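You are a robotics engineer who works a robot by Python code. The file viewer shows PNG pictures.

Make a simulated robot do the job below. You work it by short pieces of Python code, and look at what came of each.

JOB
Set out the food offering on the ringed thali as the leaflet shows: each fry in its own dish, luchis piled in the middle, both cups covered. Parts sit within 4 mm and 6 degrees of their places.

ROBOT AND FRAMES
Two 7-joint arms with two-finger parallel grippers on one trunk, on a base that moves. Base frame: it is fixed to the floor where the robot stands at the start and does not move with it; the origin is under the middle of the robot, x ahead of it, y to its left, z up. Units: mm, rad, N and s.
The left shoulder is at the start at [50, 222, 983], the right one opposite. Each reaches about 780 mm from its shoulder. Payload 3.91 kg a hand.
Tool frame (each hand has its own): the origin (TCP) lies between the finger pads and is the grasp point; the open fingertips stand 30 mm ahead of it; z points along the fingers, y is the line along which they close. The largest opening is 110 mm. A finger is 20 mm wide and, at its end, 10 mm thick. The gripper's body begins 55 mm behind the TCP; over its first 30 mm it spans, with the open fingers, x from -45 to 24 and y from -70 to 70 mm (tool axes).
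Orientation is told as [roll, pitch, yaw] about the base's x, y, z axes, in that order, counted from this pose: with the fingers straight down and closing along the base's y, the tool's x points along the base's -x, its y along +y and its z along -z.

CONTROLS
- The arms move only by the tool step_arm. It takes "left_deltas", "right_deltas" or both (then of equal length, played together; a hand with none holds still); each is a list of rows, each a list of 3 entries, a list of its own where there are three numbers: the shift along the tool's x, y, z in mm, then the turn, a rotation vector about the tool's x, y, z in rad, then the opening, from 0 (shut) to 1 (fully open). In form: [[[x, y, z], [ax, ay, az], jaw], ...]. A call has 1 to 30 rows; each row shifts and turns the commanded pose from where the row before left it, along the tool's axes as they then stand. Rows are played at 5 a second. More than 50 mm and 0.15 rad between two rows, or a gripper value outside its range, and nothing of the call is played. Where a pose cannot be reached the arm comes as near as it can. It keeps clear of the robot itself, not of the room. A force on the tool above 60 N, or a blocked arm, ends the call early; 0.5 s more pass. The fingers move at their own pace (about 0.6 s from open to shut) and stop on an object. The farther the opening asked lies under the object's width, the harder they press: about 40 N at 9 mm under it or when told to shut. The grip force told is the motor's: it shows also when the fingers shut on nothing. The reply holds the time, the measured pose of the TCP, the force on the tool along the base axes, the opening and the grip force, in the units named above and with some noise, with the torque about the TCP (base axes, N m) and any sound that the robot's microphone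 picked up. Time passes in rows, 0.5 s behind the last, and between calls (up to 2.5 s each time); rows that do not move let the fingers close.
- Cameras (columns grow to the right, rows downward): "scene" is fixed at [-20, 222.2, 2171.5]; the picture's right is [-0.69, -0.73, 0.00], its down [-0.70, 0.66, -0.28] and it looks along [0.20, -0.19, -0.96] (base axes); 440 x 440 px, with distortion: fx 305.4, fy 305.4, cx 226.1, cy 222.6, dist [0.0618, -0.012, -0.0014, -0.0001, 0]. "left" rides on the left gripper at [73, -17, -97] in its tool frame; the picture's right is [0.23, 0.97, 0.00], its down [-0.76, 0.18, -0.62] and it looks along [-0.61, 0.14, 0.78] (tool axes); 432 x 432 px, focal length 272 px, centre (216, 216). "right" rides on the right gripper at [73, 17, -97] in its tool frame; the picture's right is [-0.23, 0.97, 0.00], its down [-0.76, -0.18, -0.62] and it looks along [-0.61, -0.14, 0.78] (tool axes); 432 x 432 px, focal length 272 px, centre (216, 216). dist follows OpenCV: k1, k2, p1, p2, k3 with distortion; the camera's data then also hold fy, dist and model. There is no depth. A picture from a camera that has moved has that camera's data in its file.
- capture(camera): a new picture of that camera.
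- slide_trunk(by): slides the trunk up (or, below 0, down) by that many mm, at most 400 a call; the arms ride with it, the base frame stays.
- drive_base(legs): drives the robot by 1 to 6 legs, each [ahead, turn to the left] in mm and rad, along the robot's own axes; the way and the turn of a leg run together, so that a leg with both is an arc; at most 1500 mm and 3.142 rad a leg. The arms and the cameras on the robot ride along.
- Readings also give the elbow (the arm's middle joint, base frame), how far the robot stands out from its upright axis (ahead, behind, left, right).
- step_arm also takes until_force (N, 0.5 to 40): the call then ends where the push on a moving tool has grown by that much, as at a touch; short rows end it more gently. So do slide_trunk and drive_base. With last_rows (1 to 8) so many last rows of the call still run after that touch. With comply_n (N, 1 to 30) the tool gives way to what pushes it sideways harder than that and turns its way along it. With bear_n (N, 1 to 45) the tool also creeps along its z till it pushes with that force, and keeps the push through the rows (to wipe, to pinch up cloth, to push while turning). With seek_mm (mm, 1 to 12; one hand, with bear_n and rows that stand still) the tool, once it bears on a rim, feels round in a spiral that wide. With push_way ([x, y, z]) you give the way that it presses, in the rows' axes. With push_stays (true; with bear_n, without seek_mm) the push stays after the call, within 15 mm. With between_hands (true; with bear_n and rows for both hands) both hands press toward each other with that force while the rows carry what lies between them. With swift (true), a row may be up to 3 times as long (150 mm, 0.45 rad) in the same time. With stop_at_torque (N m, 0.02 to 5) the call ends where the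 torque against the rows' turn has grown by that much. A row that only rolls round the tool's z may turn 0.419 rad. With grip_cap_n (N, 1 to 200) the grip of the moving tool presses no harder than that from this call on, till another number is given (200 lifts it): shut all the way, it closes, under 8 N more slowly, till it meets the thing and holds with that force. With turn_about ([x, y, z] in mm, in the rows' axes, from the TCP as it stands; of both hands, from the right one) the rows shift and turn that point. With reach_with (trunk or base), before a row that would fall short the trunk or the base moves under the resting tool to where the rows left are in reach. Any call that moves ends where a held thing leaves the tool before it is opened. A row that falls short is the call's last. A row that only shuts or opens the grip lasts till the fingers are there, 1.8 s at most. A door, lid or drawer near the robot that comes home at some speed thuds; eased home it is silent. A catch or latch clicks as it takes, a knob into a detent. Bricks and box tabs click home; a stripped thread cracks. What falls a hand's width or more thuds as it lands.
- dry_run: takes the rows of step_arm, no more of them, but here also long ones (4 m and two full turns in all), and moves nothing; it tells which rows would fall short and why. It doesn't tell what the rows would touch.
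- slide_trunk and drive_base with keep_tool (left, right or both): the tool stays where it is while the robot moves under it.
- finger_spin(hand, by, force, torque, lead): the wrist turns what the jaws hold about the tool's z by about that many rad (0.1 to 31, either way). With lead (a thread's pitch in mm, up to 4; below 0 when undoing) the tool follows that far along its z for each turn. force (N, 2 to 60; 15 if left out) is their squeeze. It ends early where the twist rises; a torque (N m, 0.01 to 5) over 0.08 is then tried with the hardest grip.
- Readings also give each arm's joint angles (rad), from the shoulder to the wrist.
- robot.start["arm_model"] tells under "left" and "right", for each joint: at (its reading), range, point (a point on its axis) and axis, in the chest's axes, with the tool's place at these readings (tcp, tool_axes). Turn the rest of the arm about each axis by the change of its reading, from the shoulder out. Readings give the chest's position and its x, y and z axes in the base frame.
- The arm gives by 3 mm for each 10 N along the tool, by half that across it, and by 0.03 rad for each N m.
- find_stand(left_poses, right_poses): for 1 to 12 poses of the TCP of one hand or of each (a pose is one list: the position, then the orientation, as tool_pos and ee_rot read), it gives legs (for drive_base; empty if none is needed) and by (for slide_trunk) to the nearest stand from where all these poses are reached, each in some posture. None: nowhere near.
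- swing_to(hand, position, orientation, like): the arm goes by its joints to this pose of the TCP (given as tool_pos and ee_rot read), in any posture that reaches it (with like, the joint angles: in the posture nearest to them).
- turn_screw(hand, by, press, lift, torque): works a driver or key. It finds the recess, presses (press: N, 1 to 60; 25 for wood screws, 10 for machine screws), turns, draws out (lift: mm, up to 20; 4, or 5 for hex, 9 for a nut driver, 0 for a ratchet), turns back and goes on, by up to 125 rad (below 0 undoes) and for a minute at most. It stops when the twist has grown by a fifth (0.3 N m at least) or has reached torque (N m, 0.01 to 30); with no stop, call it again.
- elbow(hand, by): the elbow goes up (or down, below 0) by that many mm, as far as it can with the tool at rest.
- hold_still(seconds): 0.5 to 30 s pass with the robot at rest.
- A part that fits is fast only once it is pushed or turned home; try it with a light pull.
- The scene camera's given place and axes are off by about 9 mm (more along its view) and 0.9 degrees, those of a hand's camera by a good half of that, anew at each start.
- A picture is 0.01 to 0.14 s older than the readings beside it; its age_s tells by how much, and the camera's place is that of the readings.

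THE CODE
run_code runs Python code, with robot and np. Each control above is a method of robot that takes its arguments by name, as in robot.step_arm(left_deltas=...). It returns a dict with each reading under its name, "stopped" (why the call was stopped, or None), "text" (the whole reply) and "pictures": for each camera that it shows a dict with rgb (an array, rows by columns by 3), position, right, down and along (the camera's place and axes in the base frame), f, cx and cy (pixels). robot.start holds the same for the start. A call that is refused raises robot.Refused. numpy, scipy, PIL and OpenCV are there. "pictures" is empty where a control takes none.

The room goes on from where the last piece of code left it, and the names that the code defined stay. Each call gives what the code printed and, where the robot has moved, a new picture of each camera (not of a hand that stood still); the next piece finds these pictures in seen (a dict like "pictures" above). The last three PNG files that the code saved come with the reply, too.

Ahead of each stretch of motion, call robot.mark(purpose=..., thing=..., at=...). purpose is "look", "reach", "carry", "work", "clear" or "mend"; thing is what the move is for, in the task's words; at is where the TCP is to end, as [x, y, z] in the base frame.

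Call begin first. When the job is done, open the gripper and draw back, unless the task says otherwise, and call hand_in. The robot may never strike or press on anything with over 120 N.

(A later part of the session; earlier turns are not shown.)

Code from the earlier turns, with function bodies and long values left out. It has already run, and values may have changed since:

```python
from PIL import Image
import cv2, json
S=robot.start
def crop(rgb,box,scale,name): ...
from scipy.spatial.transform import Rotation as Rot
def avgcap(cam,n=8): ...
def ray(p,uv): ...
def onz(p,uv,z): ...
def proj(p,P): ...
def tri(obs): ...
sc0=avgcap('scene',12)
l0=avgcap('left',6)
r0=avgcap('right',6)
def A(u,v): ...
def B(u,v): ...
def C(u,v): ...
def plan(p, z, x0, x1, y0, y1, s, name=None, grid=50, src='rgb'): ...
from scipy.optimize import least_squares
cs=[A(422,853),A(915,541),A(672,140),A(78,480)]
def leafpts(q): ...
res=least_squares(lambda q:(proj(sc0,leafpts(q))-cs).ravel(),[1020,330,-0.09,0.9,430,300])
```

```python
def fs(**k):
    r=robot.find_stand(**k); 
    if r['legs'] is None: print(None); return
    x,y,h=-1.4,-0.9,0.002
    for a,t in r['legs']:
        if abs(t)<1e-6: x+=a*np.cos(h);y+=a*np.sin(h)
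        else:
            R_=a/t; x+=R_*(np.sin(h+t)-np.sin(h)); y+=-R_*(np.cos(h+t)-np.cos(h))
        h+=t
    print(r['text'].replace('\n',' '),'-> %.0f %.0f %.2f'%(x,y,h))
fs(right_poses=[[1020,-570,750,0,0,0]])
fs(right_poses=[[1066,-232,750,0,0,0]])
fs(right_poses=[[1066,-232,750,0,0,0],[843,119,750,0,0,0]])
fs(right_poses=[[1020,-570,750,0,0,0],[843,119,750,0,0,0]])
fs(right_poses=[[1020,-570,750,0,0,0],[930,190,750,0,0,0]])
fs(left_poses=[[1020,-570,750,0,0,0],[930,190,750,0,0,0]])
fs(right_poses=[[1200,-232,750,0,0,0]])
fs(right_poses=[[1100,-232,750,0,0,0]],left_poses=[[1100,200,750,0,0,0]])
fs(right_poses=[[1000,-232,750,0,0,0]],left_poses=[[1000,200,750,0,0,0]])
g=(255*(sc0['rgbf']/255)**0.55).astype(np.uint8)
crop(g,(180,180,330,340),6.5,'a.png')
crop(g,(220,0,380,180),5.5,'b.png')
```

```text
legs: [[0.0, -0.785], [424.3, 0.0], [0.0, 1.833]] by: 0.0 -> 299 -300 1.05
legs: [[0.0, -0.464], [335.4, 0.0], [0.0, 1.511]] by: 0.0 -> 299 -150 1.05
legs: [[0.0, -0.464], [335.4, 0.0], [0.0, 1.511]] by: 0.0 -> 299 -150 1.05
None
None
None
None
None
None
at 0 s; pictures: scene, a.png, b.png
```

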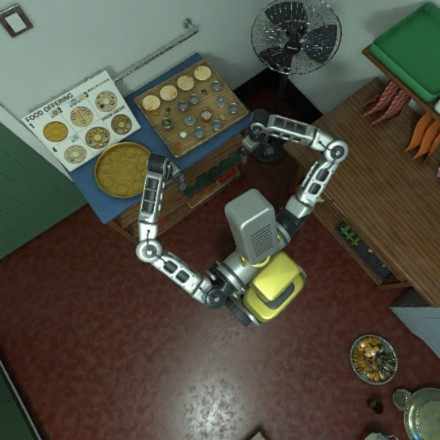

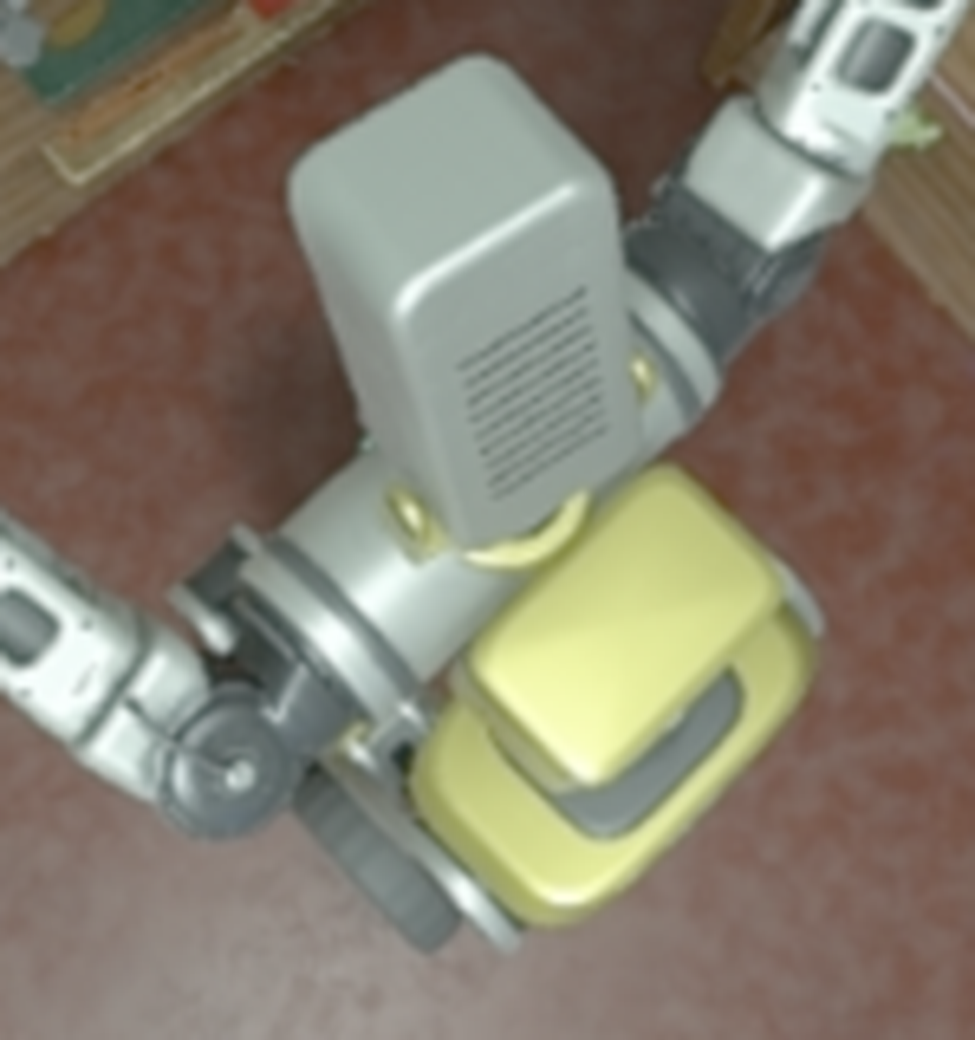

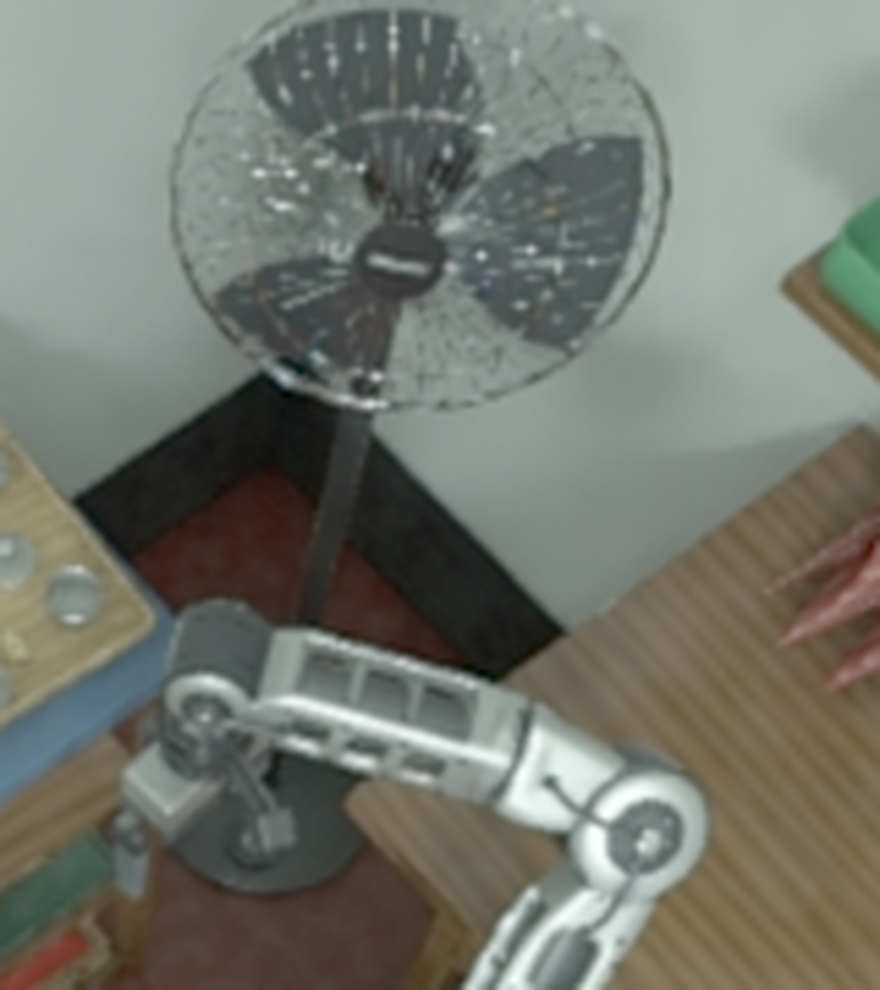

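```python
AM=S['arm_model']
R0=np.diag([-1.,1,-1])
def Rof(rpy): return Rot.from_euler('xyz',rpy).as_matrix()@R0
def rpyof(R): return Rot.from_matrix(R@R0).as_euler('xyz')
def Rz(a): return Rot.from_rotvec([0,0,a]).as_matrix()
def rod(ax,a):
    K=np.array([[0,-ax[2],ax[1]],[ax[2],0,-ax[0]],[-ax[1],ax[0],0]])
    return np.eye(3)+np.sin(a)*K+(1-np.cos(a))*K@K
class Arm:
    def __init__(s,h):
        m=AM[h]; s.at=np.array(m['at']); s.rng=np.array(m['range']); s.pt=np.array(m['point']); s.ax=np.array(m['axis']); s.ax/=np.linalg.norm(s.ax,axis=1,keepdims=True)
        s.tcp=np.array(m['tcp']); s.R=np.array(m['tool_axes']).T
    def fk(s,q):
        R=np.eye(3);t=np.zeros(3);pts=[];axs=[]
        for i in range(7):
            pts.append(R@s.pt[i]+t); axs.append(R@s.ax[i])
            Ri=rod(s.ax[i],q[i]-s.at[i]); ti=s.pt[i]-Ri@s.pt[i]
            t=R@ti+t; R=R@Ri
        return R@s.tcp+t,R@s.R,np.array(pts),np.array(axs)
    def ik(s,p,R,q0,it=60,k=0.15):
        q=np.array(q0,float); mid=s.rng.mean(1); half=(s.rng[:,1]-s.rng[:,0])/2
        for _ in range(it):
            P,Rr,pts,axs=s.fk(q)
            e=np.r_[(p-P)/200,Rot.from_matrix(R@Rr.T).as_rotvec()]
            J=np.vstack([np.cross(axs,P-pts).T/200,axs.T])
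            Jp=J.T@np.linalg.inv(J@J.T+1e-3*np.eye(6))
            g=-k*((q-mid)/half)**5
            dq=Jp@e+((np.eye(7)-np.linalg.pinv(J)@J)@g if _<it-8 else 0)
            dq*=min(1,0.3/max(1e-9,np.abs(dq).max()))
            q=np.clip(q+dq,s.rng[:,0],s.rng[:,1])
        P,Rr,pts,axs=s.fk(q)
        return q,np.linalg.norm(p-P),np.linalg.norm(Rot.from_matrix(R@Rr.T).as_rotvec()),pts[3]
RA=Arm('right')
P,Rr,pts,axs=RA.fk(np.array([0,0,0,0.035,0,0,0])); print(P,pts)
items={'L1':(1066,-232),'L2':(1050,-343),'L3':(1035,-456),'L4':(1020,-568),'D1':(935,-347),'D3':(903,-568),'D6':(735,-540),'D5':(720,-400),'D4':(750,-302),'red':(770,-168),'ctr':(843,119),'far':(955,109),'farleft':(929,191),'left':(853,231),'nearleft':(771,205),'near':(731,129),'nearright':(757,47)}
def test(bx,by,h,cz,yaw,q0=None):
    Rb=Rz(h); q=np.array(RA.at if q0 is None else q0)
    for n,(x,y) in items.items():
        p=Rb.T@(np.array([x,y,755.])-[bx,by,cz]); R=Rb.T@Rof([0,0,yaw])
        q,ep,er,el=RA.ik(p,R,q)
        print('%-9s'%n,np.array2string(q,precision=2),'%.1f %.3f'%(ep,er),Rb@el+[bx,by,cz])
test(348,-95,0.87,984,-1.57)
print()
test(348,-95,0.87,984,-1.57,[1.0,0.8,-1,1.2,-0.8,1.5,-1.5])
```

```text
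[  66.6 -222.2 -776. ] [[  50.  -157.8    0. ]
 [  50.  -222.2    0. ]
 [  50.  -222.2  -89.3]
 [  70.  -222.2 -297.6]
 [  53.2 -222.2 -390.5]
 [  60.1 -222.2 -586.1]
 [  61.9 -222.1 -641.1]]
L1        [ 0.69  1.43 -0.66  1.11 -1.68  1.55 -1.07] 0.0 0.000 [ 804.1 -353.3  952.4]
L2        [ 0.3   1.75 -0.77  1.09 -1.19  1.26 -1.34] 0.0 0.000 [ 776.9 -389.  1026.6]
L3        [ 0.34  1.81 -1.12  0.85 -0.85  1.2  -1.74] 0.0 0.000 [ 768.1 -396.5 1037.6]
L4        [-0.13  1.56 -0.84  0.14 -0.61  1.42 -2.2 ] 5.8 0.028 [ 784.5 -383.5  964.3]
D1        [ 0.12  2.22 -1.13  1.71 -0.73  0.73 -1.4 ] 0.0 0.000 [ 732.2 -368.8 1149.3]
D3        [ 0.78  2.15 -1.81  1.16 -0.69  1.01 -2.01] 0.0 0.000 [ 680.3 -448.9 1084.7]
D6        [ 0.61  2.54 -2.04  1.83 -0.56  0.61 -2.2 ] 0.0 0.000 [ 597.4 -426.7 1172.1]
D5        [ 0.26  2.57 -1.79  2.34 -0.6   0.26 -1.88] 10.5 0.031 [ 643.9 -365.7 1213.7]
D4        [-0.02  2.57 -1.33  2.48 -0.77  0.16 -1.3 ] 7.2 0.023 [ 692.1 -308.4 1223. ]
red       [ 0.15  2.21 -0.72  2.49 -1.53  0.77 -0.09] 0.0 0.000 [ 732.6 -366.7 1151.1]
ctr       [-1.08  2.53  0.68  1.61 -1.12  1.02 -0.02] 0.0 0.000 [ 820.3 -130.1 1089.3]
far       [-1.15  2.56  0.57  1.17 -0.88  1.08 -0.47] 6.7 0.012 [ 822.6 -116.8 1072.2]
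farleft   [-1.15  2.57  0.74  0.98 -0.9   1.16 -0.39] 101.9 0.218 [ 820.6 -113.3 1075. ]
left      [-1.15  2.57  0.87  1.15 -1.04  1.15 -0.13] 119.9 0.262 [ 819.5 -112.3 1077.1]
nearleft  [-1.15  2.57  0.94  1.5  -1.2   1.12  0.2 ] 77.4 0.187 [ 818.9 -111.8 1078.4]
near      [-1.13  2.57  0.87  1.88 -1.31  1.05  0.42] 4.2 0.017 [ 818.  -114.  1082.9]
nearright [-0.91  2.39  0.6   2.11 -1.35  0.94  0.35] 0.0 0.000 [ 819.6 -181.2 1110.4]

L1        [ 1.07  1.47 -1.14  1.11 -1.59  1.49 -1.07] 0.0 0.000 [ 805.2 -353.8  968. ]
L2        [ 0.77  1.7  -1.08  1.09 -1.35  1.35 -1.31] 0.0 0.000 [ 772.9 -397.4 1004.9]
L3        [ 0.59  1.79 -1.22  0.85 -1.    1.25 -1.7 ] 0.0 0.000 [ 762.6 -405.1 1026. ]
L4        [-0.16  1.56 -0.81  0.14 -0.61  1.42 -2.2 ] 5.8 0.028 [ 784.5 -383.5  964.3]
D1        [ 0.12  2.22 -1.13  1.71 -0.72  0.73 -1.4 ] 0.0 0.000 [ 732.6 -368.1 1149.7]
D3        [ 0.78  2.15 -1.81  1.16 -0.69  1.01 -2.01] 0.0 0.000 [ 680.4 -448.7 1084.9]
D6        [ 0.61  2.54 -2.04  1.83 -0.56  0.61 -2.2 ] 0.0 0.000 [ 597.4 -426.7 1172.1]
D5        [ 0.26  2.57 -1.79  2.34 -0.6   0.26 -1.88] 10.5 0.031 [ 643.9 -365.7 1213.7]
D4        [-0.02  2.57 -1.33  2.48 -0.77  0.16 -1.3 ] 7.2 0.023 [ 692.1 -308.4 1223. ]
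red       [ 0.15  2.21 -0.72  2.49 -1.53  0.77 -0.09] 0.0 0.000 [ 732.6 -366.7 1151.1]
ctr       [-1.08  2.53  0.68  1.61 -1.12  1.02 -0.02] 0.0 0.000 [ 820.3 -130.1 1089.3]
far       [-1.15  2.56  0.57  1.17 -0.88  1.08 -0.47] 6.7 0.012 [ 822.6 -116.8 1072.2]
farleft   [-1.15  2.57  0.74  0.98 -0.9   1.16 -0.39] 101.9 0.218 [ 820.6 -113.3 1075. ]
left      [-1.15  2.57  0.87  1.15 -1.04  1.15 -0.13] 119.9 0.262 [ 819.5 -112.3 1077.1]
nearleft  [-1.15  2.57  0.94  1.5  -1.2   1.12  0.2 ] 77.4 0.187 [ 818.9 -111.8 1078.4]
near      [-1.13  2.57  0.87  1.88 -1.31  1.05  0.42] 4.2 0.017 [ 818.  -114.  1082.9]
nearright [-0.91  2.39  0.6   2.11 -1.35  0.94  0.35] 0.0 0.000 [ 819.6 -181.2 1110.4]
at 0 s; pictures: none, as the robot has not moved
```

```python
import copy
RB=Arm('right'); RB.rng=RB.rng.copy(); RB.rng[1]=[-0.4,1.45]
def test(bx,by,h,cz,yaw,q0=None,arm=RB,z=755.):
    Rb=Rz(h); q=np.array([1.0,0.8,-1,1.2,-0.8,1.5,-1.5] if q0 is None else q0)
    for n,(x,y) in items.items():
        p=Rb.T@(np.array([x,y,z])-[bx,by,cz]); R=Rb.T@Rof([0,0,yaw])
        q,ep,er,el=arm.ik(p,R,q)
        print('%-9s'%n,np.array2string(q,precision=2),'%.1f %.3f'%(ep,er),Rb@el+[bx,by,cz])
test(348,-95,0.87,1010,-1.57);print()
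test(365,-70,0.6,1010,-1.57);print()
test(430,30,0.0,1010,-1.57);print()
```

```text
L1        [ 0.86  1.44 -0.97  1.09 -1.6   1.44 -1.07] 0.0 0.000 [ 805.8 -351.3  982.7]
L2        [-1.03  1.45  0.89  1.07 -1.56  1.42 -1.3 ] 0.4 0.001 [ 770.2 -400.2  988.7]
L3        [-0.58  1.26  0.91  0.83 -1.97  1.62 -1.67] 0.0 0.000 [ 750.  -410.   939.8]
L4        [-0.25  1.45  0.37  0.14 -1.71  1.44 -2.17] 7.1 0.033 [ 783.6 -382.9  977.3]
D1        [-0.83  0.94  1.1   1.7  -1.96  1.77 -1.14] 0.0 0.000 [ 669.3 -448.1  894.8]
D3        [-0.95  0.85  1.49  1.15 -2.11  1.75 -1.88] 0.0 0.000 [ 636.8 -464.6  902.8]
D6        [-1.07  0.28  1.61  1.81 -2.01  1.84 -1.82] 0.0 0.000 [ 468.3 -453.7  875.9]
D5        [-1.05  0.18  1.43  2.32 -1.98  1.88 -1.37] 0.0 0.000 [ 445.3 -438.8  864.9]
D4        [-1.02  0.45  1.18  2.46 -1.98  1.87 -0.9 ] 0.0 0.000 [ 521.5 -460.4  867.3]
red       [-0.81  1.02  0.72  2.47 -1.93  1.76 -0.23] 0.0 0.000 [ 687.1 -440.8  899.1]
ctr       [ 1.37  0.82 -1.5   1.59 -1.71  1.5   0.07] 0.0 0.000 [ 843.8 -168.8  968.5]
far       [ 1.46  0.78 -1.61  1.15 -1.59  1.43 -0.33] 0.0 0.000 [ 843.8 -154.5  984.8]
farleft   [ 1.48  0.49 -1.64  0.87 -1.56  1.43 -0.33] 0.0 0.000 [818.7 -73.  983.8]
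left      [ 1.5   0.41 -1.67  1.02 -1.56  1.42 -0.09] 0.0 0.000 [807.5 -51.  987.1]
nearleft  [ 1.52  0.5  -1.71  1.44 -1.59  1.4   0.24] 0.0 0.000 [820.6 -75.2 994. ]
near      [ 1.52  0.71 -1.72  1.87 -1.66  1.41  0.46] 0.0 0.000 [ 840.5 -133.7  994.2]
nearright [ 1.45  1.01 -1.66  2.09 -1.72  1.43  0.39] 0.0 0.000 [ 846.5 -224.3  987. ]

L1        [ 1.36  1.08 -1.46  0.96 -1.61  1.45 -1.09] 0.0 0.000 [ 802.9 -345.7  979.6]
L2        [ 1.28  1.3  -1.4   0.98 -1.57  1.43 -1.29] 0.0 0.000 [ 770.2 -402.5  984.4]
L3        [ 1.14  1.39 -1.28  0.77 -1.53  1.43 -1.61] 0.0 0.000 [ 750.7 -426.3  985.6]
L4        [ 0.97  1.25 -0.33  0.27 -2.27  1.55 -2.1 ] 15.7 0.037 [ 766.7 -404.5  970. ]
D1        [-0.46  1.26  0.54  1.65 -1.85  1.65 -1.05] 0.0 0.000 [ 675.9 -473.3  928.4]
D3        [-0.74  1.1   1.1   1.18 -2.    1.7  -1.77] 0.0 0.000 [ 625.8 -492.4  916.7]
D6        [-1.    0.55  1.41  1.87 -2.    1.84 -1.72] 0.0 0.000 [ 460.9 -481.9  875.6]
D5        [-1.    0.51  1.21  2.34 -1.97  1.86 -1.23] 0.0 0.000 [ 451.9 -475.8  869.4]
D4        [-0.91  0.83  0.92  2.44 -1.95  1.81 -0.75] 0.0 0.000 [ 544.4 -495.3  884. ]
red       [ 0.01  1.31 -0.18  2.39 -1.88  1.65 -0.14] 0.0 0.000 [ 710.2 -450.   929. ]
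ctr       [ 1.46  0.47 -1.62  1.43 -1.66  1.46 -0.  ] 0.0 0.000 [ 822.7 -167.1  978.7]
far       [ 1.49  0.38 -1.66  0.91 -1.56  1.43 -0.43] 0.0 0.000 [ 817.  -141.5  984.8]
farleft   [ 1.47  0.02 -1.62  0.47 -1.57  1.46 -0.52] 0.0 0.000 [768.9 -47.  978.2]
left      [ 1.48  0.   -1.67  0.73 -1.56  1.44 -0.24] 0.0 0.000 [765.2 -41.6 981.9]
nearleft  [ 1.53  0.15 -1.74  1.26 -1.55  1.39  0.14] 0.0 0.000 [791.2 -78.6 995.3]
near      [ 1.56  0.38 -1.77  1.73 -1.61  1.37  0.38] 0.0 0.000 [ 817.7 -140.4 1002.6]
nearright [ 1.53  0.67 -1.74  1.96 -1.68  1.4   0.33] 0.0 0.000 [ 829.7 -227.7  996.4]

L1        [ 1.45  0.19 -1.52  0.25 -1.63  1.46 -1.51] 4.2 0.004 [ 774.1 -228.8  976.3]
L2        [ 1.45  0.3  -1.53  0.1  -1.59  1.46 -1.78] 6.1 0.001 [ 768.1 -262.4  977.1]
L3        [ 1.45  0.49 -1.54  0.1  -1.55  1.44 -1.97] 27.6 0.019 [ 750.2 -314.3  977.1]
L4        [ 1.43  0.65 -1.55  0.1  -1.51  1.41 -2.13] 65.9 0.049 [ 726.4 -357.   976.4]
D1        [ 1.17 -0.4  -1.54  0.03 -1.5   1.51 -3.  ] 435.4 1.869 [725.4 -57.9 906.5]
D3        [ 1.1  -0.4  -1.45  0.03 -1.42  1.58 -3.  ] 675.1 1.884 [718.2 -58.  890.6]
D6        [ 1.07 -0.4  -1.26  0.03 -1.24  1.68 -3.  ] 691.5 1.951 [717.3 -58.7 888.1]
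D5        [ 1.16 -0.4  -1.06  0.03 -1.05  1.7  -3.  ] 597.6 2.047 [729.1 -60.2 912.4]
D4        [ 0.71 -0.4  -1.31  0.03 -1.3   1.03 -3.  ] 543.0 1.592 [657.5 -58.5 811. ]
red       [ 1.22 -0.4  -2.11  0.03 -2.1   1.5  -3.  ] 267.8 2.210 [727.2 -60.4 907.3]
ctr       [ 2.02 -0.4  -1.51  0.03 -1.55  1.83 -3.  ] 349.2 1.875 [ 719.   -57.9 1127.6]
far       [ 1.47 -0.4  -1.53  0.03 -1.59  1.44 -1.71] 79.6 0.569 [745.2 -57.9 984.7]
farleft   [ 1.44 -0.4  -1.54  0.03 -1.64  1.44 -1.23] 165.7 0.092 [744.2 -57.9 976.1]
left      [ 1.98 -0.4  -1.54  0.03 -1.63  1.6  -3.  ] 400.1 1.887 [ 723.7  -57.9 1117.6]
nearleft  [ 1.71 -0.4  -1.35  0.03 -1.44  1.47 -3.  ] 312.2 1.897 [ 743.5  -58.3 1050.4]
near      [ 0.97 -0.4  -1.73  0.03 -1.81  1.4  -3.  ] 299.1 2.011 [697.9 -58.1 856.6]
nearright [ 2.02 -0.4  -1.98  0.03 -2.06  1.79 -3.  ] 502.3 1.796 [ 723.5  -59.3 1119.7]
at 0 s; pictures: none, as the robot has not moved
```

```python
PICS=[]
def keep(cam,tag,n=4):
    p=avgcap(cam,n); p['tag']=tag; p['cam']=cam; PICS.append(p); return p
def brief(r,h='right'):
    print('t',r['t'],'stopped',r['stopped'],'| pos',r[h+'_tool_pos'],'rot',r[h+'_ee_rot'],'F',r[h+'_force'],'w',r[h+'_width'],'gf',r[h+'_finger_force'])
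    print('   q',r[h+'_joint angles'],'chest',r['chest position'],'elbow',r[h+'_elbow'])
for p,t,c in((l0,'l0','left'),(r0,'r0','right')):
    p['tag']=t;p['cam']=c;p['tool']=(np.array(S[c+'_tool_pos']),Rof(S[c+'_ee_rot']));PICS.append(p)
robot.mark(purpose='reach',thing='tray of dishes and thali',at=[811,-55,1040])
last=robot.drive_base(legs=[[110,-0.55],[155,0]])
print(last['text'])
l1=keep('left','l1'); r1=keep('right','r1'); sc1=avgcap('scene',8)
l1['tool']=(np.array(last['left_tool_pos']),Rof(last['left_ee_rot']))
r1['tool']=(np.array(last['right_tool_pos']),Rof(last['right_ee_rot']))
plan(l1,725,550,1200,-700,100,1.4,'a.png',50)
g=(255*(sc1['rgbf']/255)**0.55).astype(np.uint8)
crop(g,(160,110,330,290),5.5,'b.png')
```

```text
t: 3.2
left_tool_pos: [663.6, -291.3, 1066.5]
left_ee_rot: [0.001, 0.001, -0.548]
left_force: [0.7, 0.7, 0.0]
left_moment: [-0.01, -0.02, 0.02]
left_width: 110.1
left_finger_force: 0.1
left_joint angles: [2.077, 0.239, -1.421, 1.121, -1.211, 2.011, -2.142]
left_elbow: [637.8, -33.7, 1127.8]
right_tool_pos: [382.0, -550.9, 1039.9]
right_ee_rot: [0.001, 0.0, -0.546]
right_force: [0.4, -0.1, -0.5]
right_moment: [0.02, 0.01, -0.02]
right_width: 110.0
right_finger_force: 0.0
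right_joint angles: [-0.218, 2.269, 0.649, 1.778, -0.826, 1.716, -2.566]
right_elbow: [98.6, -545.4, 1174.0]
trunk travel left (down, up): [-225.0, 257.0]
robot x, y, heading: [234.6, -107.0, -0.542]
stands out: [507.0, 293.0, 341.0, 517.0]
chest position: [235.1, -109.6, 983.2]
chest axes: [[0.8543, -0.5198, -0.0002], [0.5198, 0.8543, 0.0], [0.0001, -0.0001, 1.0]]
at 3 s; pictures: scene, right, left, a.png, b.png
```

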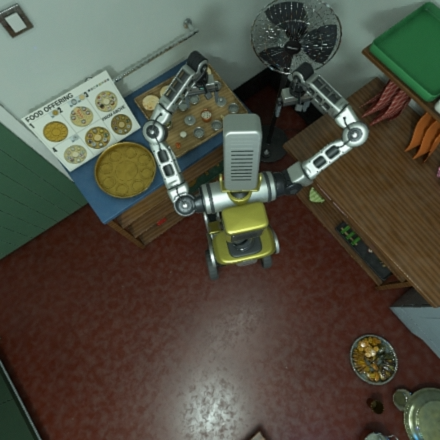

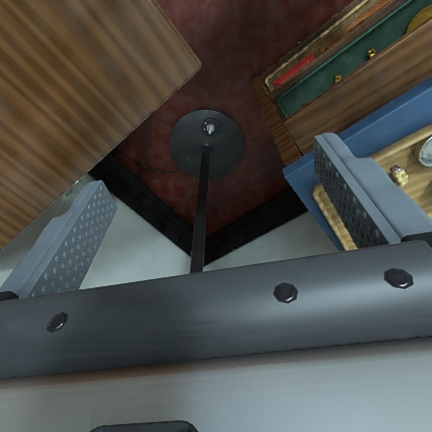

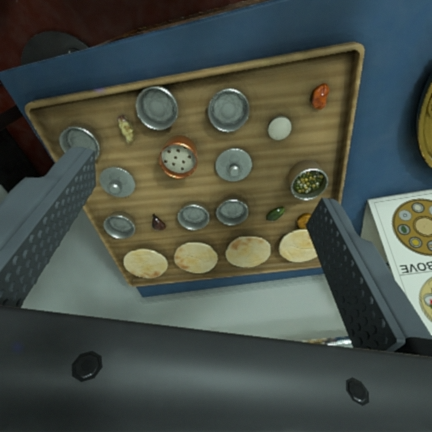

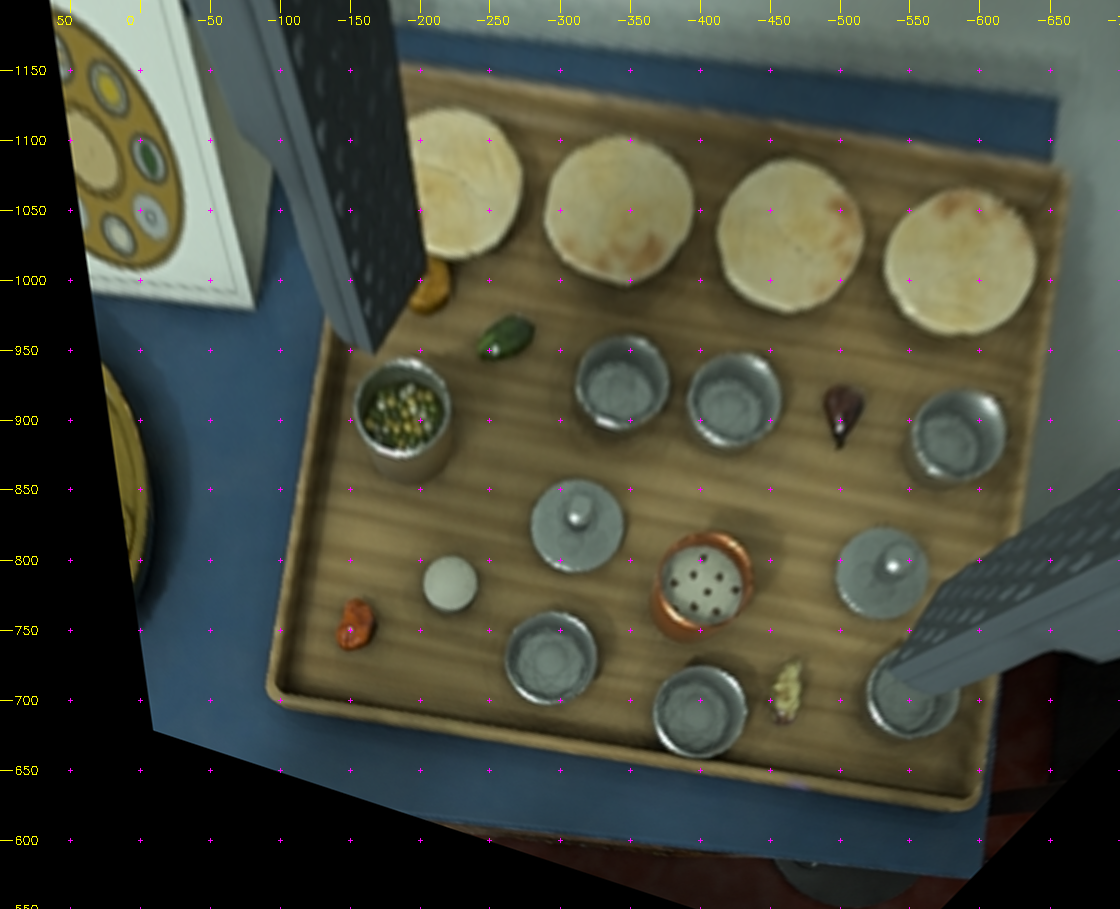

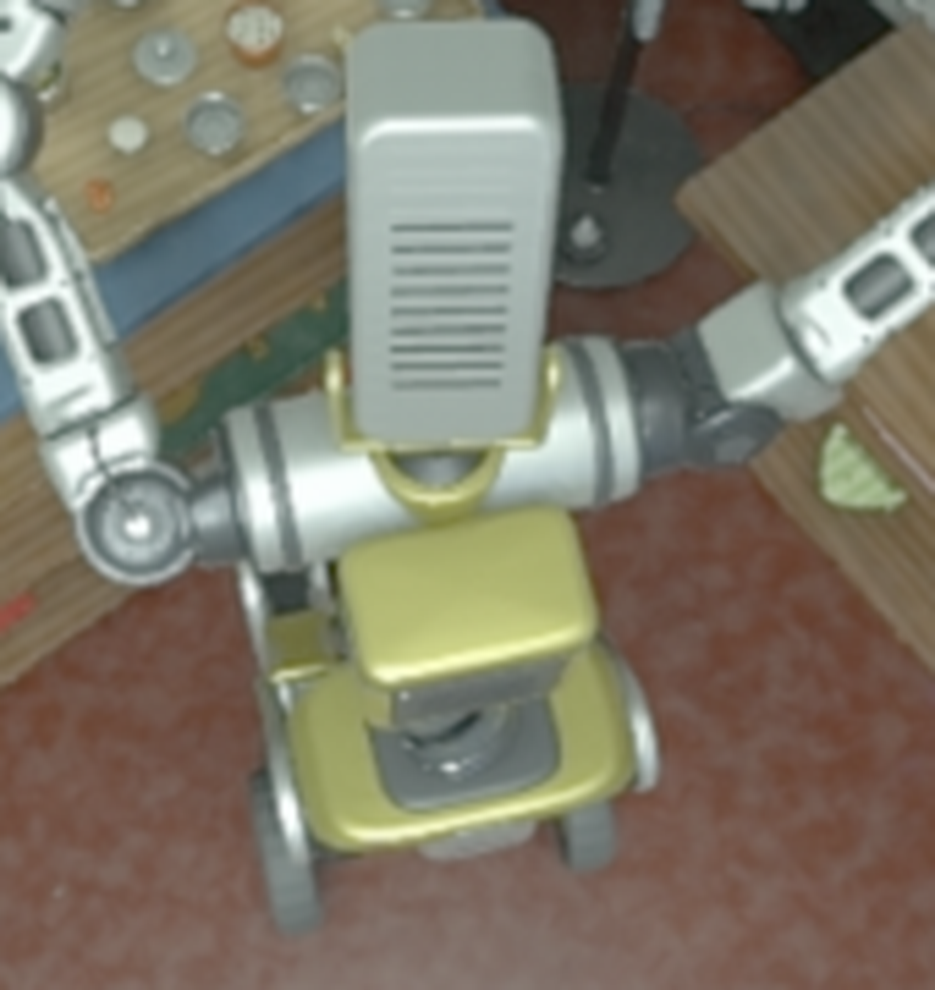

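```python
def fromplan(p,z,x0,x1,y0,y1,s,u,v):
    return tuple(proj(p,[x1-(v+.5)/s,y1-(u+.5)/s,z]))
def L1p(u,v): return fromplan(l1,725,550,1200,-700,100,1.4,u,v)
def R0p(u,v): return (90+u/4-0.5,190+v/4-0.5)
obs={
 'L2':[(sc0,B(341,335)),(l1,L1p(619,209))],
 'L3':[(sc0,B(461,266)),(l1,L1p(791,236))],
 'L4':[(sc0,B(579,196)),(l1,L1p(960,262))],
 'L1':[(sc0,B(219,403)),(l1,L1p(449,182)),(l0,C(178,573))],
 'sweet':[(sc0,B(443,626)),(l1,L1p(450,583))],
 'red':[(sc0,B(406,703)),(l1,L1p(356,624))],
 'pale':[(sc0,B(719,506)),(l1,L1p(787,691)),(r0,R0p(385,297)),(r1,(399,175.5))],
 'green':[(sc0,B(335,462)),(l1,L1p(506,337))],
 'D5':[(sc0,B(676,562)),(l1,L1p(700,711)),(r0,R0p(488,278))],
 'D4':[(sc0,B(553,612)),(l1,L1p(551,657))],
 'D3':[(sc0,B(674,286)),(l1,L1p(958,434))],
 'D6':[(sc0,B(795,442)),(l1,L1p(913,692)),(r0,R0p(246,328))],
 'knobA':[(sc0,B(488,517)),(l1,L1p(578,517))],
 'knobB':[(sc0,B(706,383)),(l1,L1p(896,559))],
 'leafBR':[(sc0,A(915,541)),(l1,L1p(254,309)),(l0,C(410,513))],
 'leafBL':[(sc0,A(422,853)),(l0,C(1055,638))],
 'thali':[(sc0,A(815,843)),(l0,C(805,405))],
 'tabFR':[(sc0,B(545,55)),(l1,L1p(1058,98))],
 'trayNL':[(sc0,B(394,782)),(l1,L1p(273,700)),(r0,R0p(1040,190))],
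 'trayNR':[(sc0,B(893,478)),(l1,L1p(972,803)),(r0,R0p(128,235)),(r1,(317,187))],
}
def adj(p,d):
    q=dict(p)
    if 'tool' in p:
        Rt=p['tool'][1]; dp=Rt@d[:3]; dR=Rot.from_rotvec(Rt@d[3:6]).as_matrix()
    else:
        dp=d[:3]; dR=Rot.from_rotvec(d[3:6]).as_matrix()
    q['position']=p['position']+dp
    for k in('right','down','along'): q[k]=dR@p[k]
    return q
names=list(obs); X0=np.array([tri(obs[n])[0] for n in names])
def camd(p,x): return {'left':x[0:6],'right':x[6:12]}.get(p.get('cam'),x[12:18])
def resid(x):
    r=[x[0:3]/3,x[3:6]/0.005,x[6:9]/3,x[9:12]/0.005,x[12:15]/7,x[15:18]/0.01]
    for i,n in enumerate(names):
        for p,uv in obs[n]:
            r.append((proj(adj(p,camd(p,x)),x[18+3*i:21+3*i])-uv)/(0.8 if 'cam' in p else 0.3))
    return np.concatenate(r)
res=least_squares(resid,np.r_[np.zeros(18),X0.ravel()],x_scale=np.r_[[1,1,1,.002,.002,.002]*3,np.ones(X0.size)],loss='soft_l1')
x=res.x
print(np.array2string(x[:18],precision=4)); print(res.cost)
for i,n in enumerate(names): print(n,x[18+3*i:21+3*i])
scA=adj(sc1,x[12:18]); sc0A=adj(sc0,x[12:18]); l1A=adj(l1,x[:6]); l0A=adj(l0,x[:6]); r0A=adj(r0,x[6:12])
def G(u,v): return (160+u/5.5-.5,110+v/5.5-.5)
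Rb=Rz(-0.545)
for nm,uv,z in (('lw',G(295,930),110),('rw',G(590,865),110),('lw front',G(262,775),110)):
    print(nm,Rb.T@(onz(scA,uv,z)-[235,-108,0]))
```

```text
[ 0.2182 -1.0346  6.133   0.0019 -0.0012 -0.0005 -2.8912 -0.2335 -8.384
  0.0012 -0.0056 -0.0027 -1.9818  0.7293 -0.7101 -0.0045  0.0054 -0.0063]
16.38986412347596
L2 [ 999.5 -335.6  766.8]
L3 [ 985.1 -445.6  764.2]
L4 [ 969.4 -554.8  764.4]
L1 [1015.6 -228.   767.6]
sweet [ 763.6 -228.   761.9]
red [ 737.9 -166.8  758.1]
pale [ 694.1 -444.3  766. ]
green [ 927.5 -263.6  754.7]
D5 [ 677.4 -384.1  778.9]
D4 [ 714.3 -293.   767.1]
D3 [ 854.8 -549.2  771. ]
D6 [ 690.4 -518.2  776. ]
knobA [ 800.6 -309.1  774.1]
knobB [ 769.2 -502.   783.6]
leafBR [950.8 -97.  750.2]
leafBL [995.6 318.5 743.5]
thali [814.6 111.9 743.2]
tabFR [1101.8 -637.1  742.3]
trayNL [ 686.9 -117.   769.7]
trayNR [ 617.9 -551.4  774.4]
lw [-180.1  177.1  110. ]
rw [-180.1 -191.6  110. ]
lw front [ 14.7 178.7 110. ]
at 3 s; pictures: none, as the robot has not moved
```

```python
a=plan(sc0A,743,520,1200,-700,400,1.1,'a.png',50)
b=plan(l1A,743,520,1200,-700,400,1.1,None,50)
c=plan(l0A,743,520,1200,-700,400,1.1,None,50)
b[:,:420]=c[:,:420]
Image.fromarray(b).save('b.png')
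for z in (400,500,600):
    print(z,[onz(sc0A,(180+u/6.5-.5,180+v/6.5-.5),z) for u,v in((240,528),(172,595))])
# knee from two scene views
def knee(q):
    p0=np.array([q[0]-1.4,q[1]-.9,q[2]]); 
    return proj(sc0A,p0)
print(Rb.T@(onz(scA,G(245,562),450)-[235,-108,0]))
```

```text
400 [array([207.2,  65.4, 400. ]), array([205.3, 149.6, 400. ])]
500 [array([194.3,  74.3, 500. ]), array([192.4, 153.8, 500. ])]
600 [array([181.4,  83.2, 600. ]), array([179.6, 157.9, 600. ])]
[179.2 145.9 450. ]
at 3 s; pictures: a.png, b.png
```

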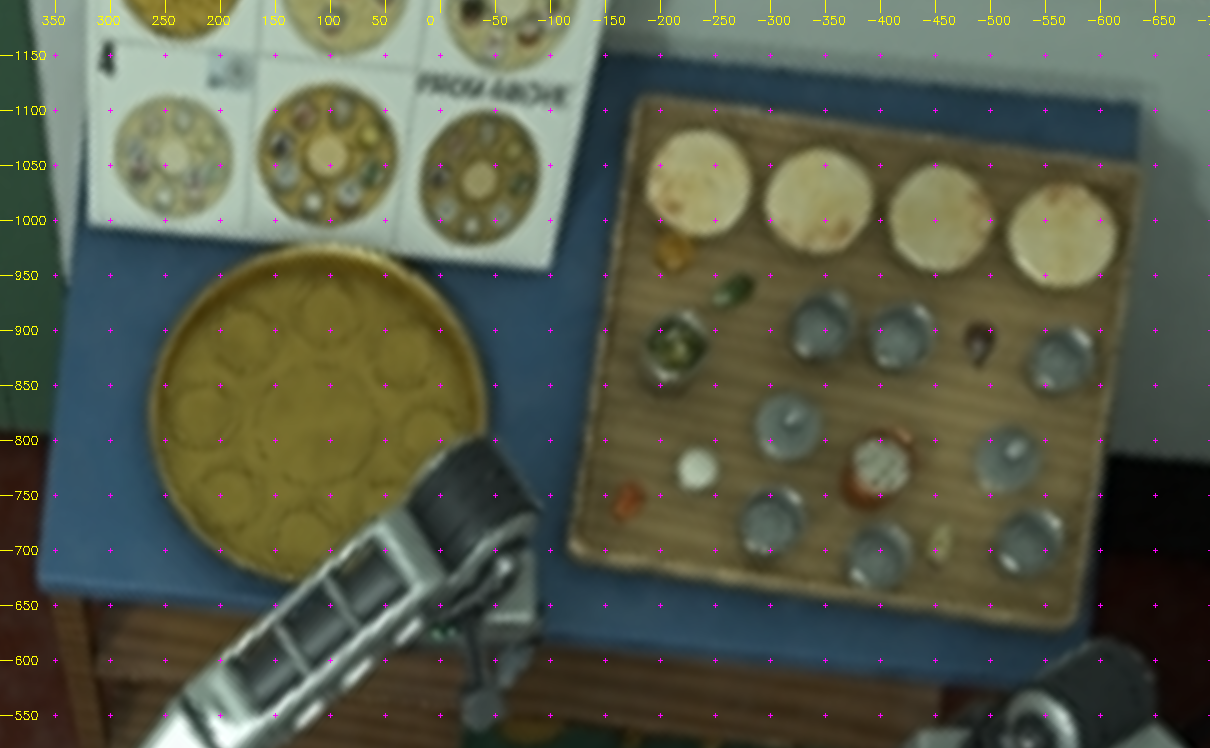

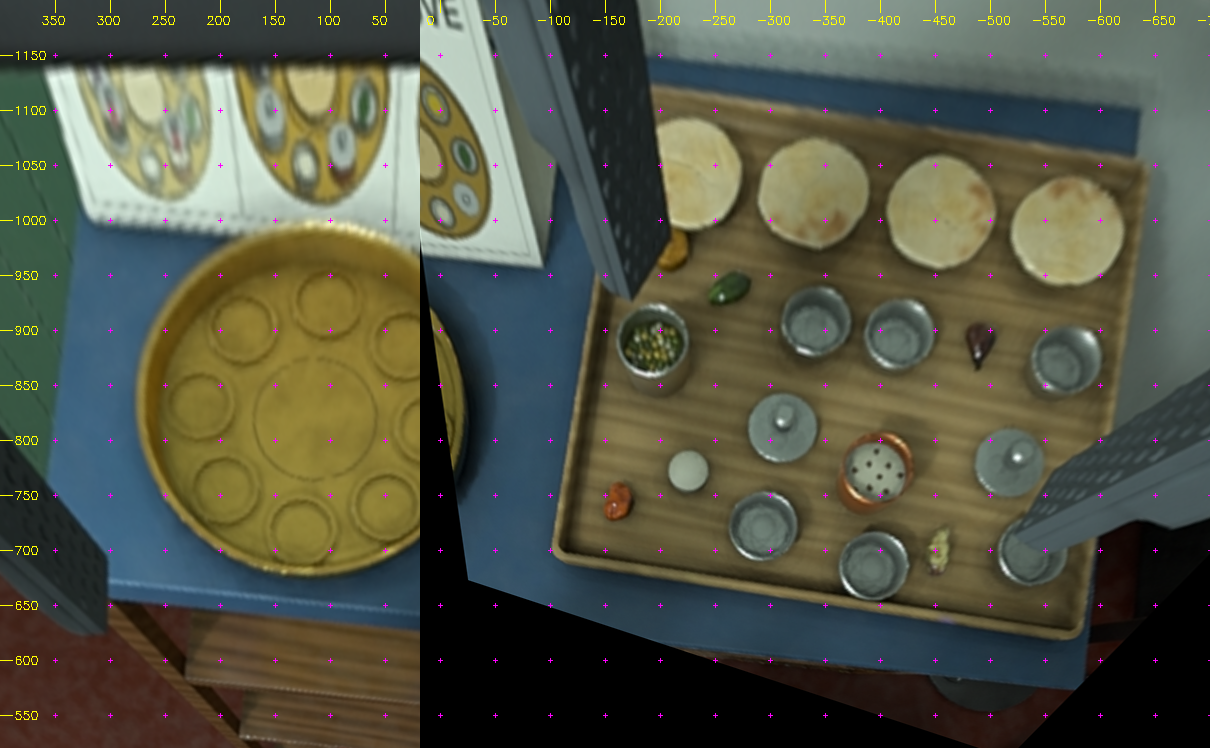

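```python
robot.mark(purpose='reach',thing='tray of dishes and thali',at=[767,-59,1040])
last=robot.drive_base(legs=[[42,0],[40,1.385]])
print(last['text'])
def state():
    global last
    return np.array(last['right_tool_pos']),Rof(last['right_ee_rot'])
r2=keep('right','r2'); r2['tool']=state()
l2=keep('left','l2'); l2['tool']=(np.array(last['left_tool_pos']),Rof(last['left_ee_rot']))
crop(r2['rgb'][::-1,::-1],(0,100,432,432),2.5,'a.png')
```

```text
t: 7.5
left_tool_pos: [566.5, 260.7, 1067.1]
left_ee_rot: [0.001, 0.001, 0.837]
left_force: [0.0, -0.6, -0.7]
left_moment: [-0.01, 0.02, -0.02]
left_width: 110.1
left_finger_force: 0.0
left_joint angles: [2.077, 0.241, -1.419, 1.124, -1.211, 2.009, -2.14]
left_elbow: [310.0, 285.5, 1123.7]
right_tool_pos: [768.6, -64.2, 1040.1]
right_ee_rot: [0.001, 0.0, 0.835]
right_force: [0.6, 0.7, -1.0]
right_moment: [0.0, -0.02, 0.03]
right_width: 110.0
right_finger_force: 0.1
right_joint angles: [-0.218, 2.271, 0.649, 1.778, -0.824, 1.716, -2.566]
right_elbow: [709.9, -341.6, 1175.7]
trunk travel left (down, up): [-225.0, 257.0]
robot x, y, heading: [308.9, -124.3, 0.838]
stands out: [507.0, 293.0, 341.0, 517.0]
chest position: [306.8, -125.4, 983.9]
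chest axes: [[0.6701, 0.7423, 0.0], [-0.7423, 0.6701, 0.0001], [0.0001, 0.0, 1.0]]
at 8 s; pictures: scene, right, left, a.png
```

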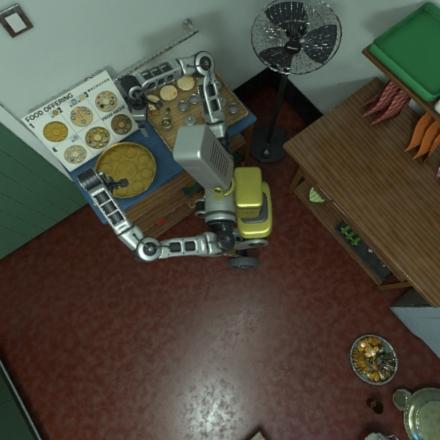

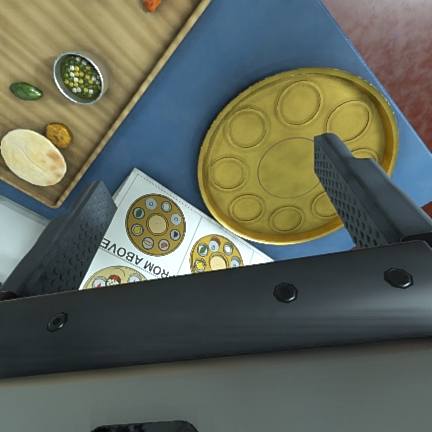

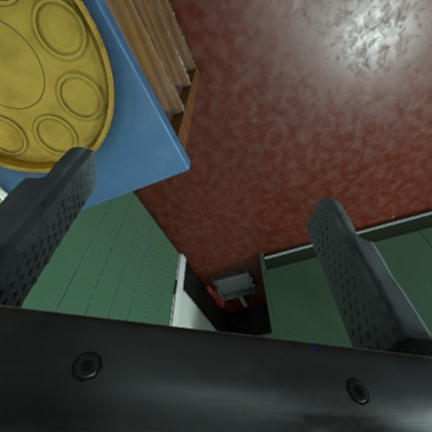

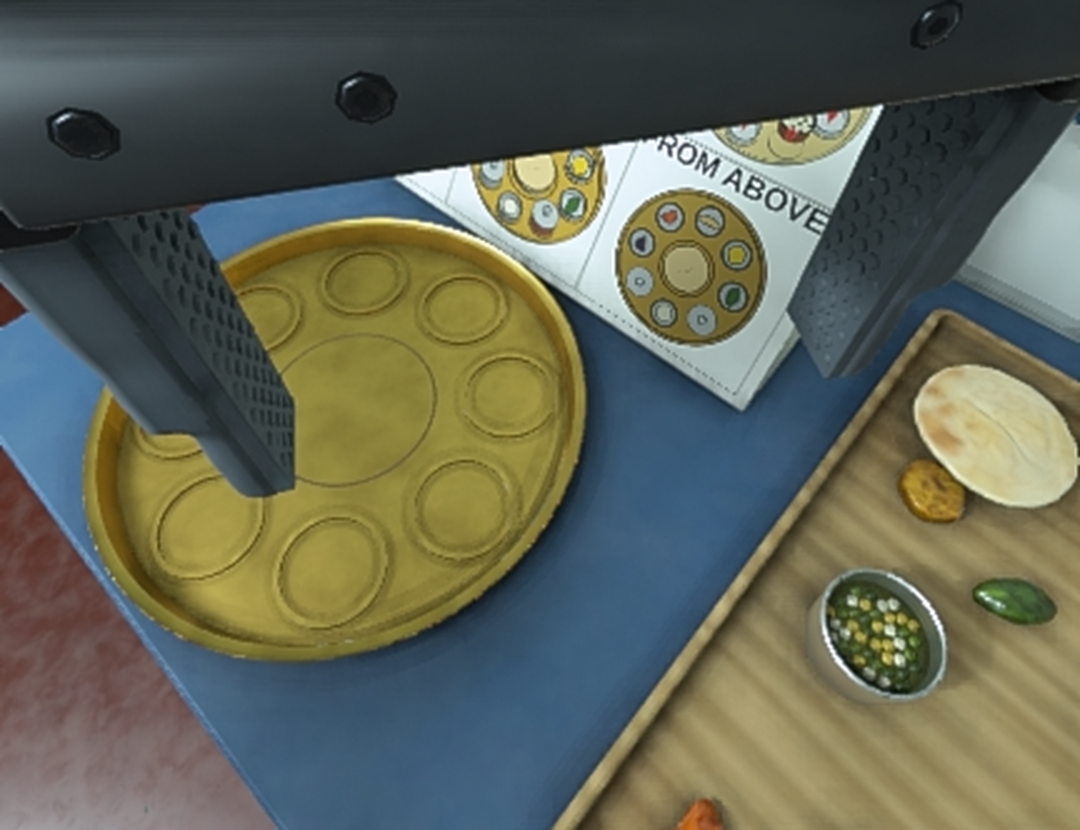

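```python
from scipy.spatial.transform import Slerp
from scipy.interpolate import CubicSpline, PchipInterpolator
for i in range(3):
    r=robot.capture(camera='right'); p=r['pictures']['right']; print(list(r.keys()),p['position'],np.array2string(p['along'],precision=4),p['age_s'])
print([ (k,type(v)) for k,v in last.items()][:6])
# nominal camera in tool frame
CT=np.array([73,17,-97.]); CR=np.array([r0['right'],r0['down'],r0['along']])@r0['tool'][1]
print(r0['tool'][1].T@(r0['position']-r0['tool'][0]), r2['tool'][1].T@(r2['position']-r2['tool'][0]), r1['tool'][1].T@(r1['position']-r1['tool'][0]))
print(np.array2string(CR,precision=4))
def camat(p,R):
    return dict(position=p+R@CT,right=R@CR[0],down=R@CR[1],along=R@CR[2],f=271.8,cx=216.,cy=216.)
def leafpts(q):
    x,y,yaw,tilt,w,h=q
    ex=np.array([np.sin(yaw),-np.cos(yaw),0]); f=np.array([np.cos(yaw),np.sin(yaw),0])
    ey=f*np.cos(tilt)+np.array([0,0,np.sin(tilt)])
    o=np.array([x,y,747.])
    return np.array([o,o+w*ex,o+w*ex+h*ey,o+h*ey])
res=least_squares(lambda q:(proj(sc0A,leafpts(q))-cs).ravel(),[1020,330,-0.09,0.9,430,300]); LP=leafpts(res.x); print(res.x,LP)
LO=LP[0]; LX=(LP[1]-LP[0])/np.linalg.norm(LP[1]-LP[0]); LY=(LP[3]-LP[0])/np.linalg.norm(LP[3]-LP[0]); LN=np.cross(LX,LY); print(LN)
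def leafview(p,a0,a1,b0,b1,s,name=None,O=None):
    W=int((a1-a0)*s);H=int((b1-b0)*s)
    aa,bb=np.meshgrid(a0+(np.arange(W)+.5)/s,b1-(np.arange(H)+.5)/s)
    P=LO+aa.reshape(-1,1)*LX+bb.reshape(-1,1)*LY
    uv=proj(p,P).astype(np.float32)
    im=cv2.remap(p['rgb'],uv[:,0].reshape(H,W),uv[:,1].reshape(H,W),cv2.INTER_CUBIC)
    if name: Image.fromarray(im).save(name)
    return im
tex=leafview(sc0A,0,420,0,297,2)
mask=np.zeros((432,432),np.uint8)
cv2.fillPoly(mask,[np.array([(0,300),(0,268),(50,218),(66,212),(84,184),(103,180),(117,208),(80,288),(378,246),(358,247),(314,172),(314,136),(334,132),(354,157),(372,157),(432,212),(432,432),(0,432)])],1)
def simview(p,R):
    c=camat(p,R); src=np.float32([[0,594],[840,594],[840,0],[0,0]]); dst=proj(c,LP).astype(np.float32)
    im=cv2.warpPerspective(tex,cv2.getPerspectiveTransform(src,dst),(432,432)); im[mask>0]//=4
    tips=[p+R@np.array([sx*10,sy*65,30]) for sx in(-1,1) for sy in(-1,1)]
    print('tip clearance',min((t-LO)@LN for t in tips),'tip z',min(t[2] for t in tips),'cam',c['position'],'dist',(c['position']-LO)@LN)
    return im[::-1,::-1]
def lookpose(a,b,d,elev,uv=(216,130),az=0.0):
    # camera looks at leaflet point (a,b) from distance d, ray elev from vertical, point at pixel uv
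    T=LO+a*LX+b*LY; hd=-0.096+az
    dr=np.array([np.cos(hd)*np.sin(elev),np.sin(hd)*np.sin(elev),-np.cos(elev)])
    al=elev+np.arctan((216-uv[1])/271.8)
    along=np.array([np.cos(hd)*np.sin(al),np.sin(hd)*np.sin(al),-np.cos(al)]); right=np.array([-np.sin(hd),np.cos(hd),0]); down=np.cross(along,right)
    R=np.array([right,down,along]).T@np.linalg.inv(CR.T); U,_,V=np.linalg.svd(R); R=U@V
    return T-d*dr-R@CT,R
pA,RA_=lookpose(275,165,290,np.radians(62),(216,135))
pB,RB_=lookpose(330,65,200,np.radians(45),(216,110))
print(pA,np.array2string(rpyof(RA_),precision=2),pB,np.array2string(rpyof(RB_),precision=2))
Image.fromarray(np.hstack([simview(pA,RA_),simview(pB,RB_)])).save('a.png')
```

```text
['stopped', 'text', 'taken', 'pictures'] [ 707.5 -107.8 1137.8] [ 0.5114  0.3533 -0.7834] 0.02
['stopped', 'text', 'taken', 'pictures'] [ 707.5 -107.8 1137.8] [ 0.5114  0.3533 -0.7834] 0.02
['stopped', 'text', 'taken', 'pictures'] [ 707.5 -107.8 1137.8] [ 0.5114  0.3533 -0.7834] 0.02
[('stopped', <class 'NoneType'>), ('text', <class 'str'>), ('t', <class 'float'>), ('left_tool_pos', <class 'list'>), ('left_ee_rot', <class 'list'>), ('left_force', <class 'list'>)]
[ 73.1  17.5 -96.8] [ 73.3  16.1 -97.7] [ 74.   18.8 -98.6]
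[[-0.2264  0.9741  0.002 ]
 [-0.7618 -0.1758 -0.6236]
 [-0.607  -0.1427  0.7818]]
[993.9 317.5  -0.1   1.  417.6 297.2] [[ 993.9  317.5  747. ]
 [ 953.6  -98.1  747. ]
 [1108.5 -113.1 1000.2]
 [1148.8  302.5 1000.2]]
[-0.8  0.1  0.5]
[917.7  48.7 997.6] [-0.19 -0.68  0.2 ] [966.2 -11.2 892.8] [-0.12 -0.47  0.16]
tip clearance 137.40015056401248 tip z 959.0059646816865 cam [ 798.5   60.  1023.7] dist 289.43206636003174
tip clearance 34.456653037229565 tip z 854.9808015909457 cam [855.2  -0.6 943.8] dist 194.54401926488802
at 8 s; pictures: a.png
```

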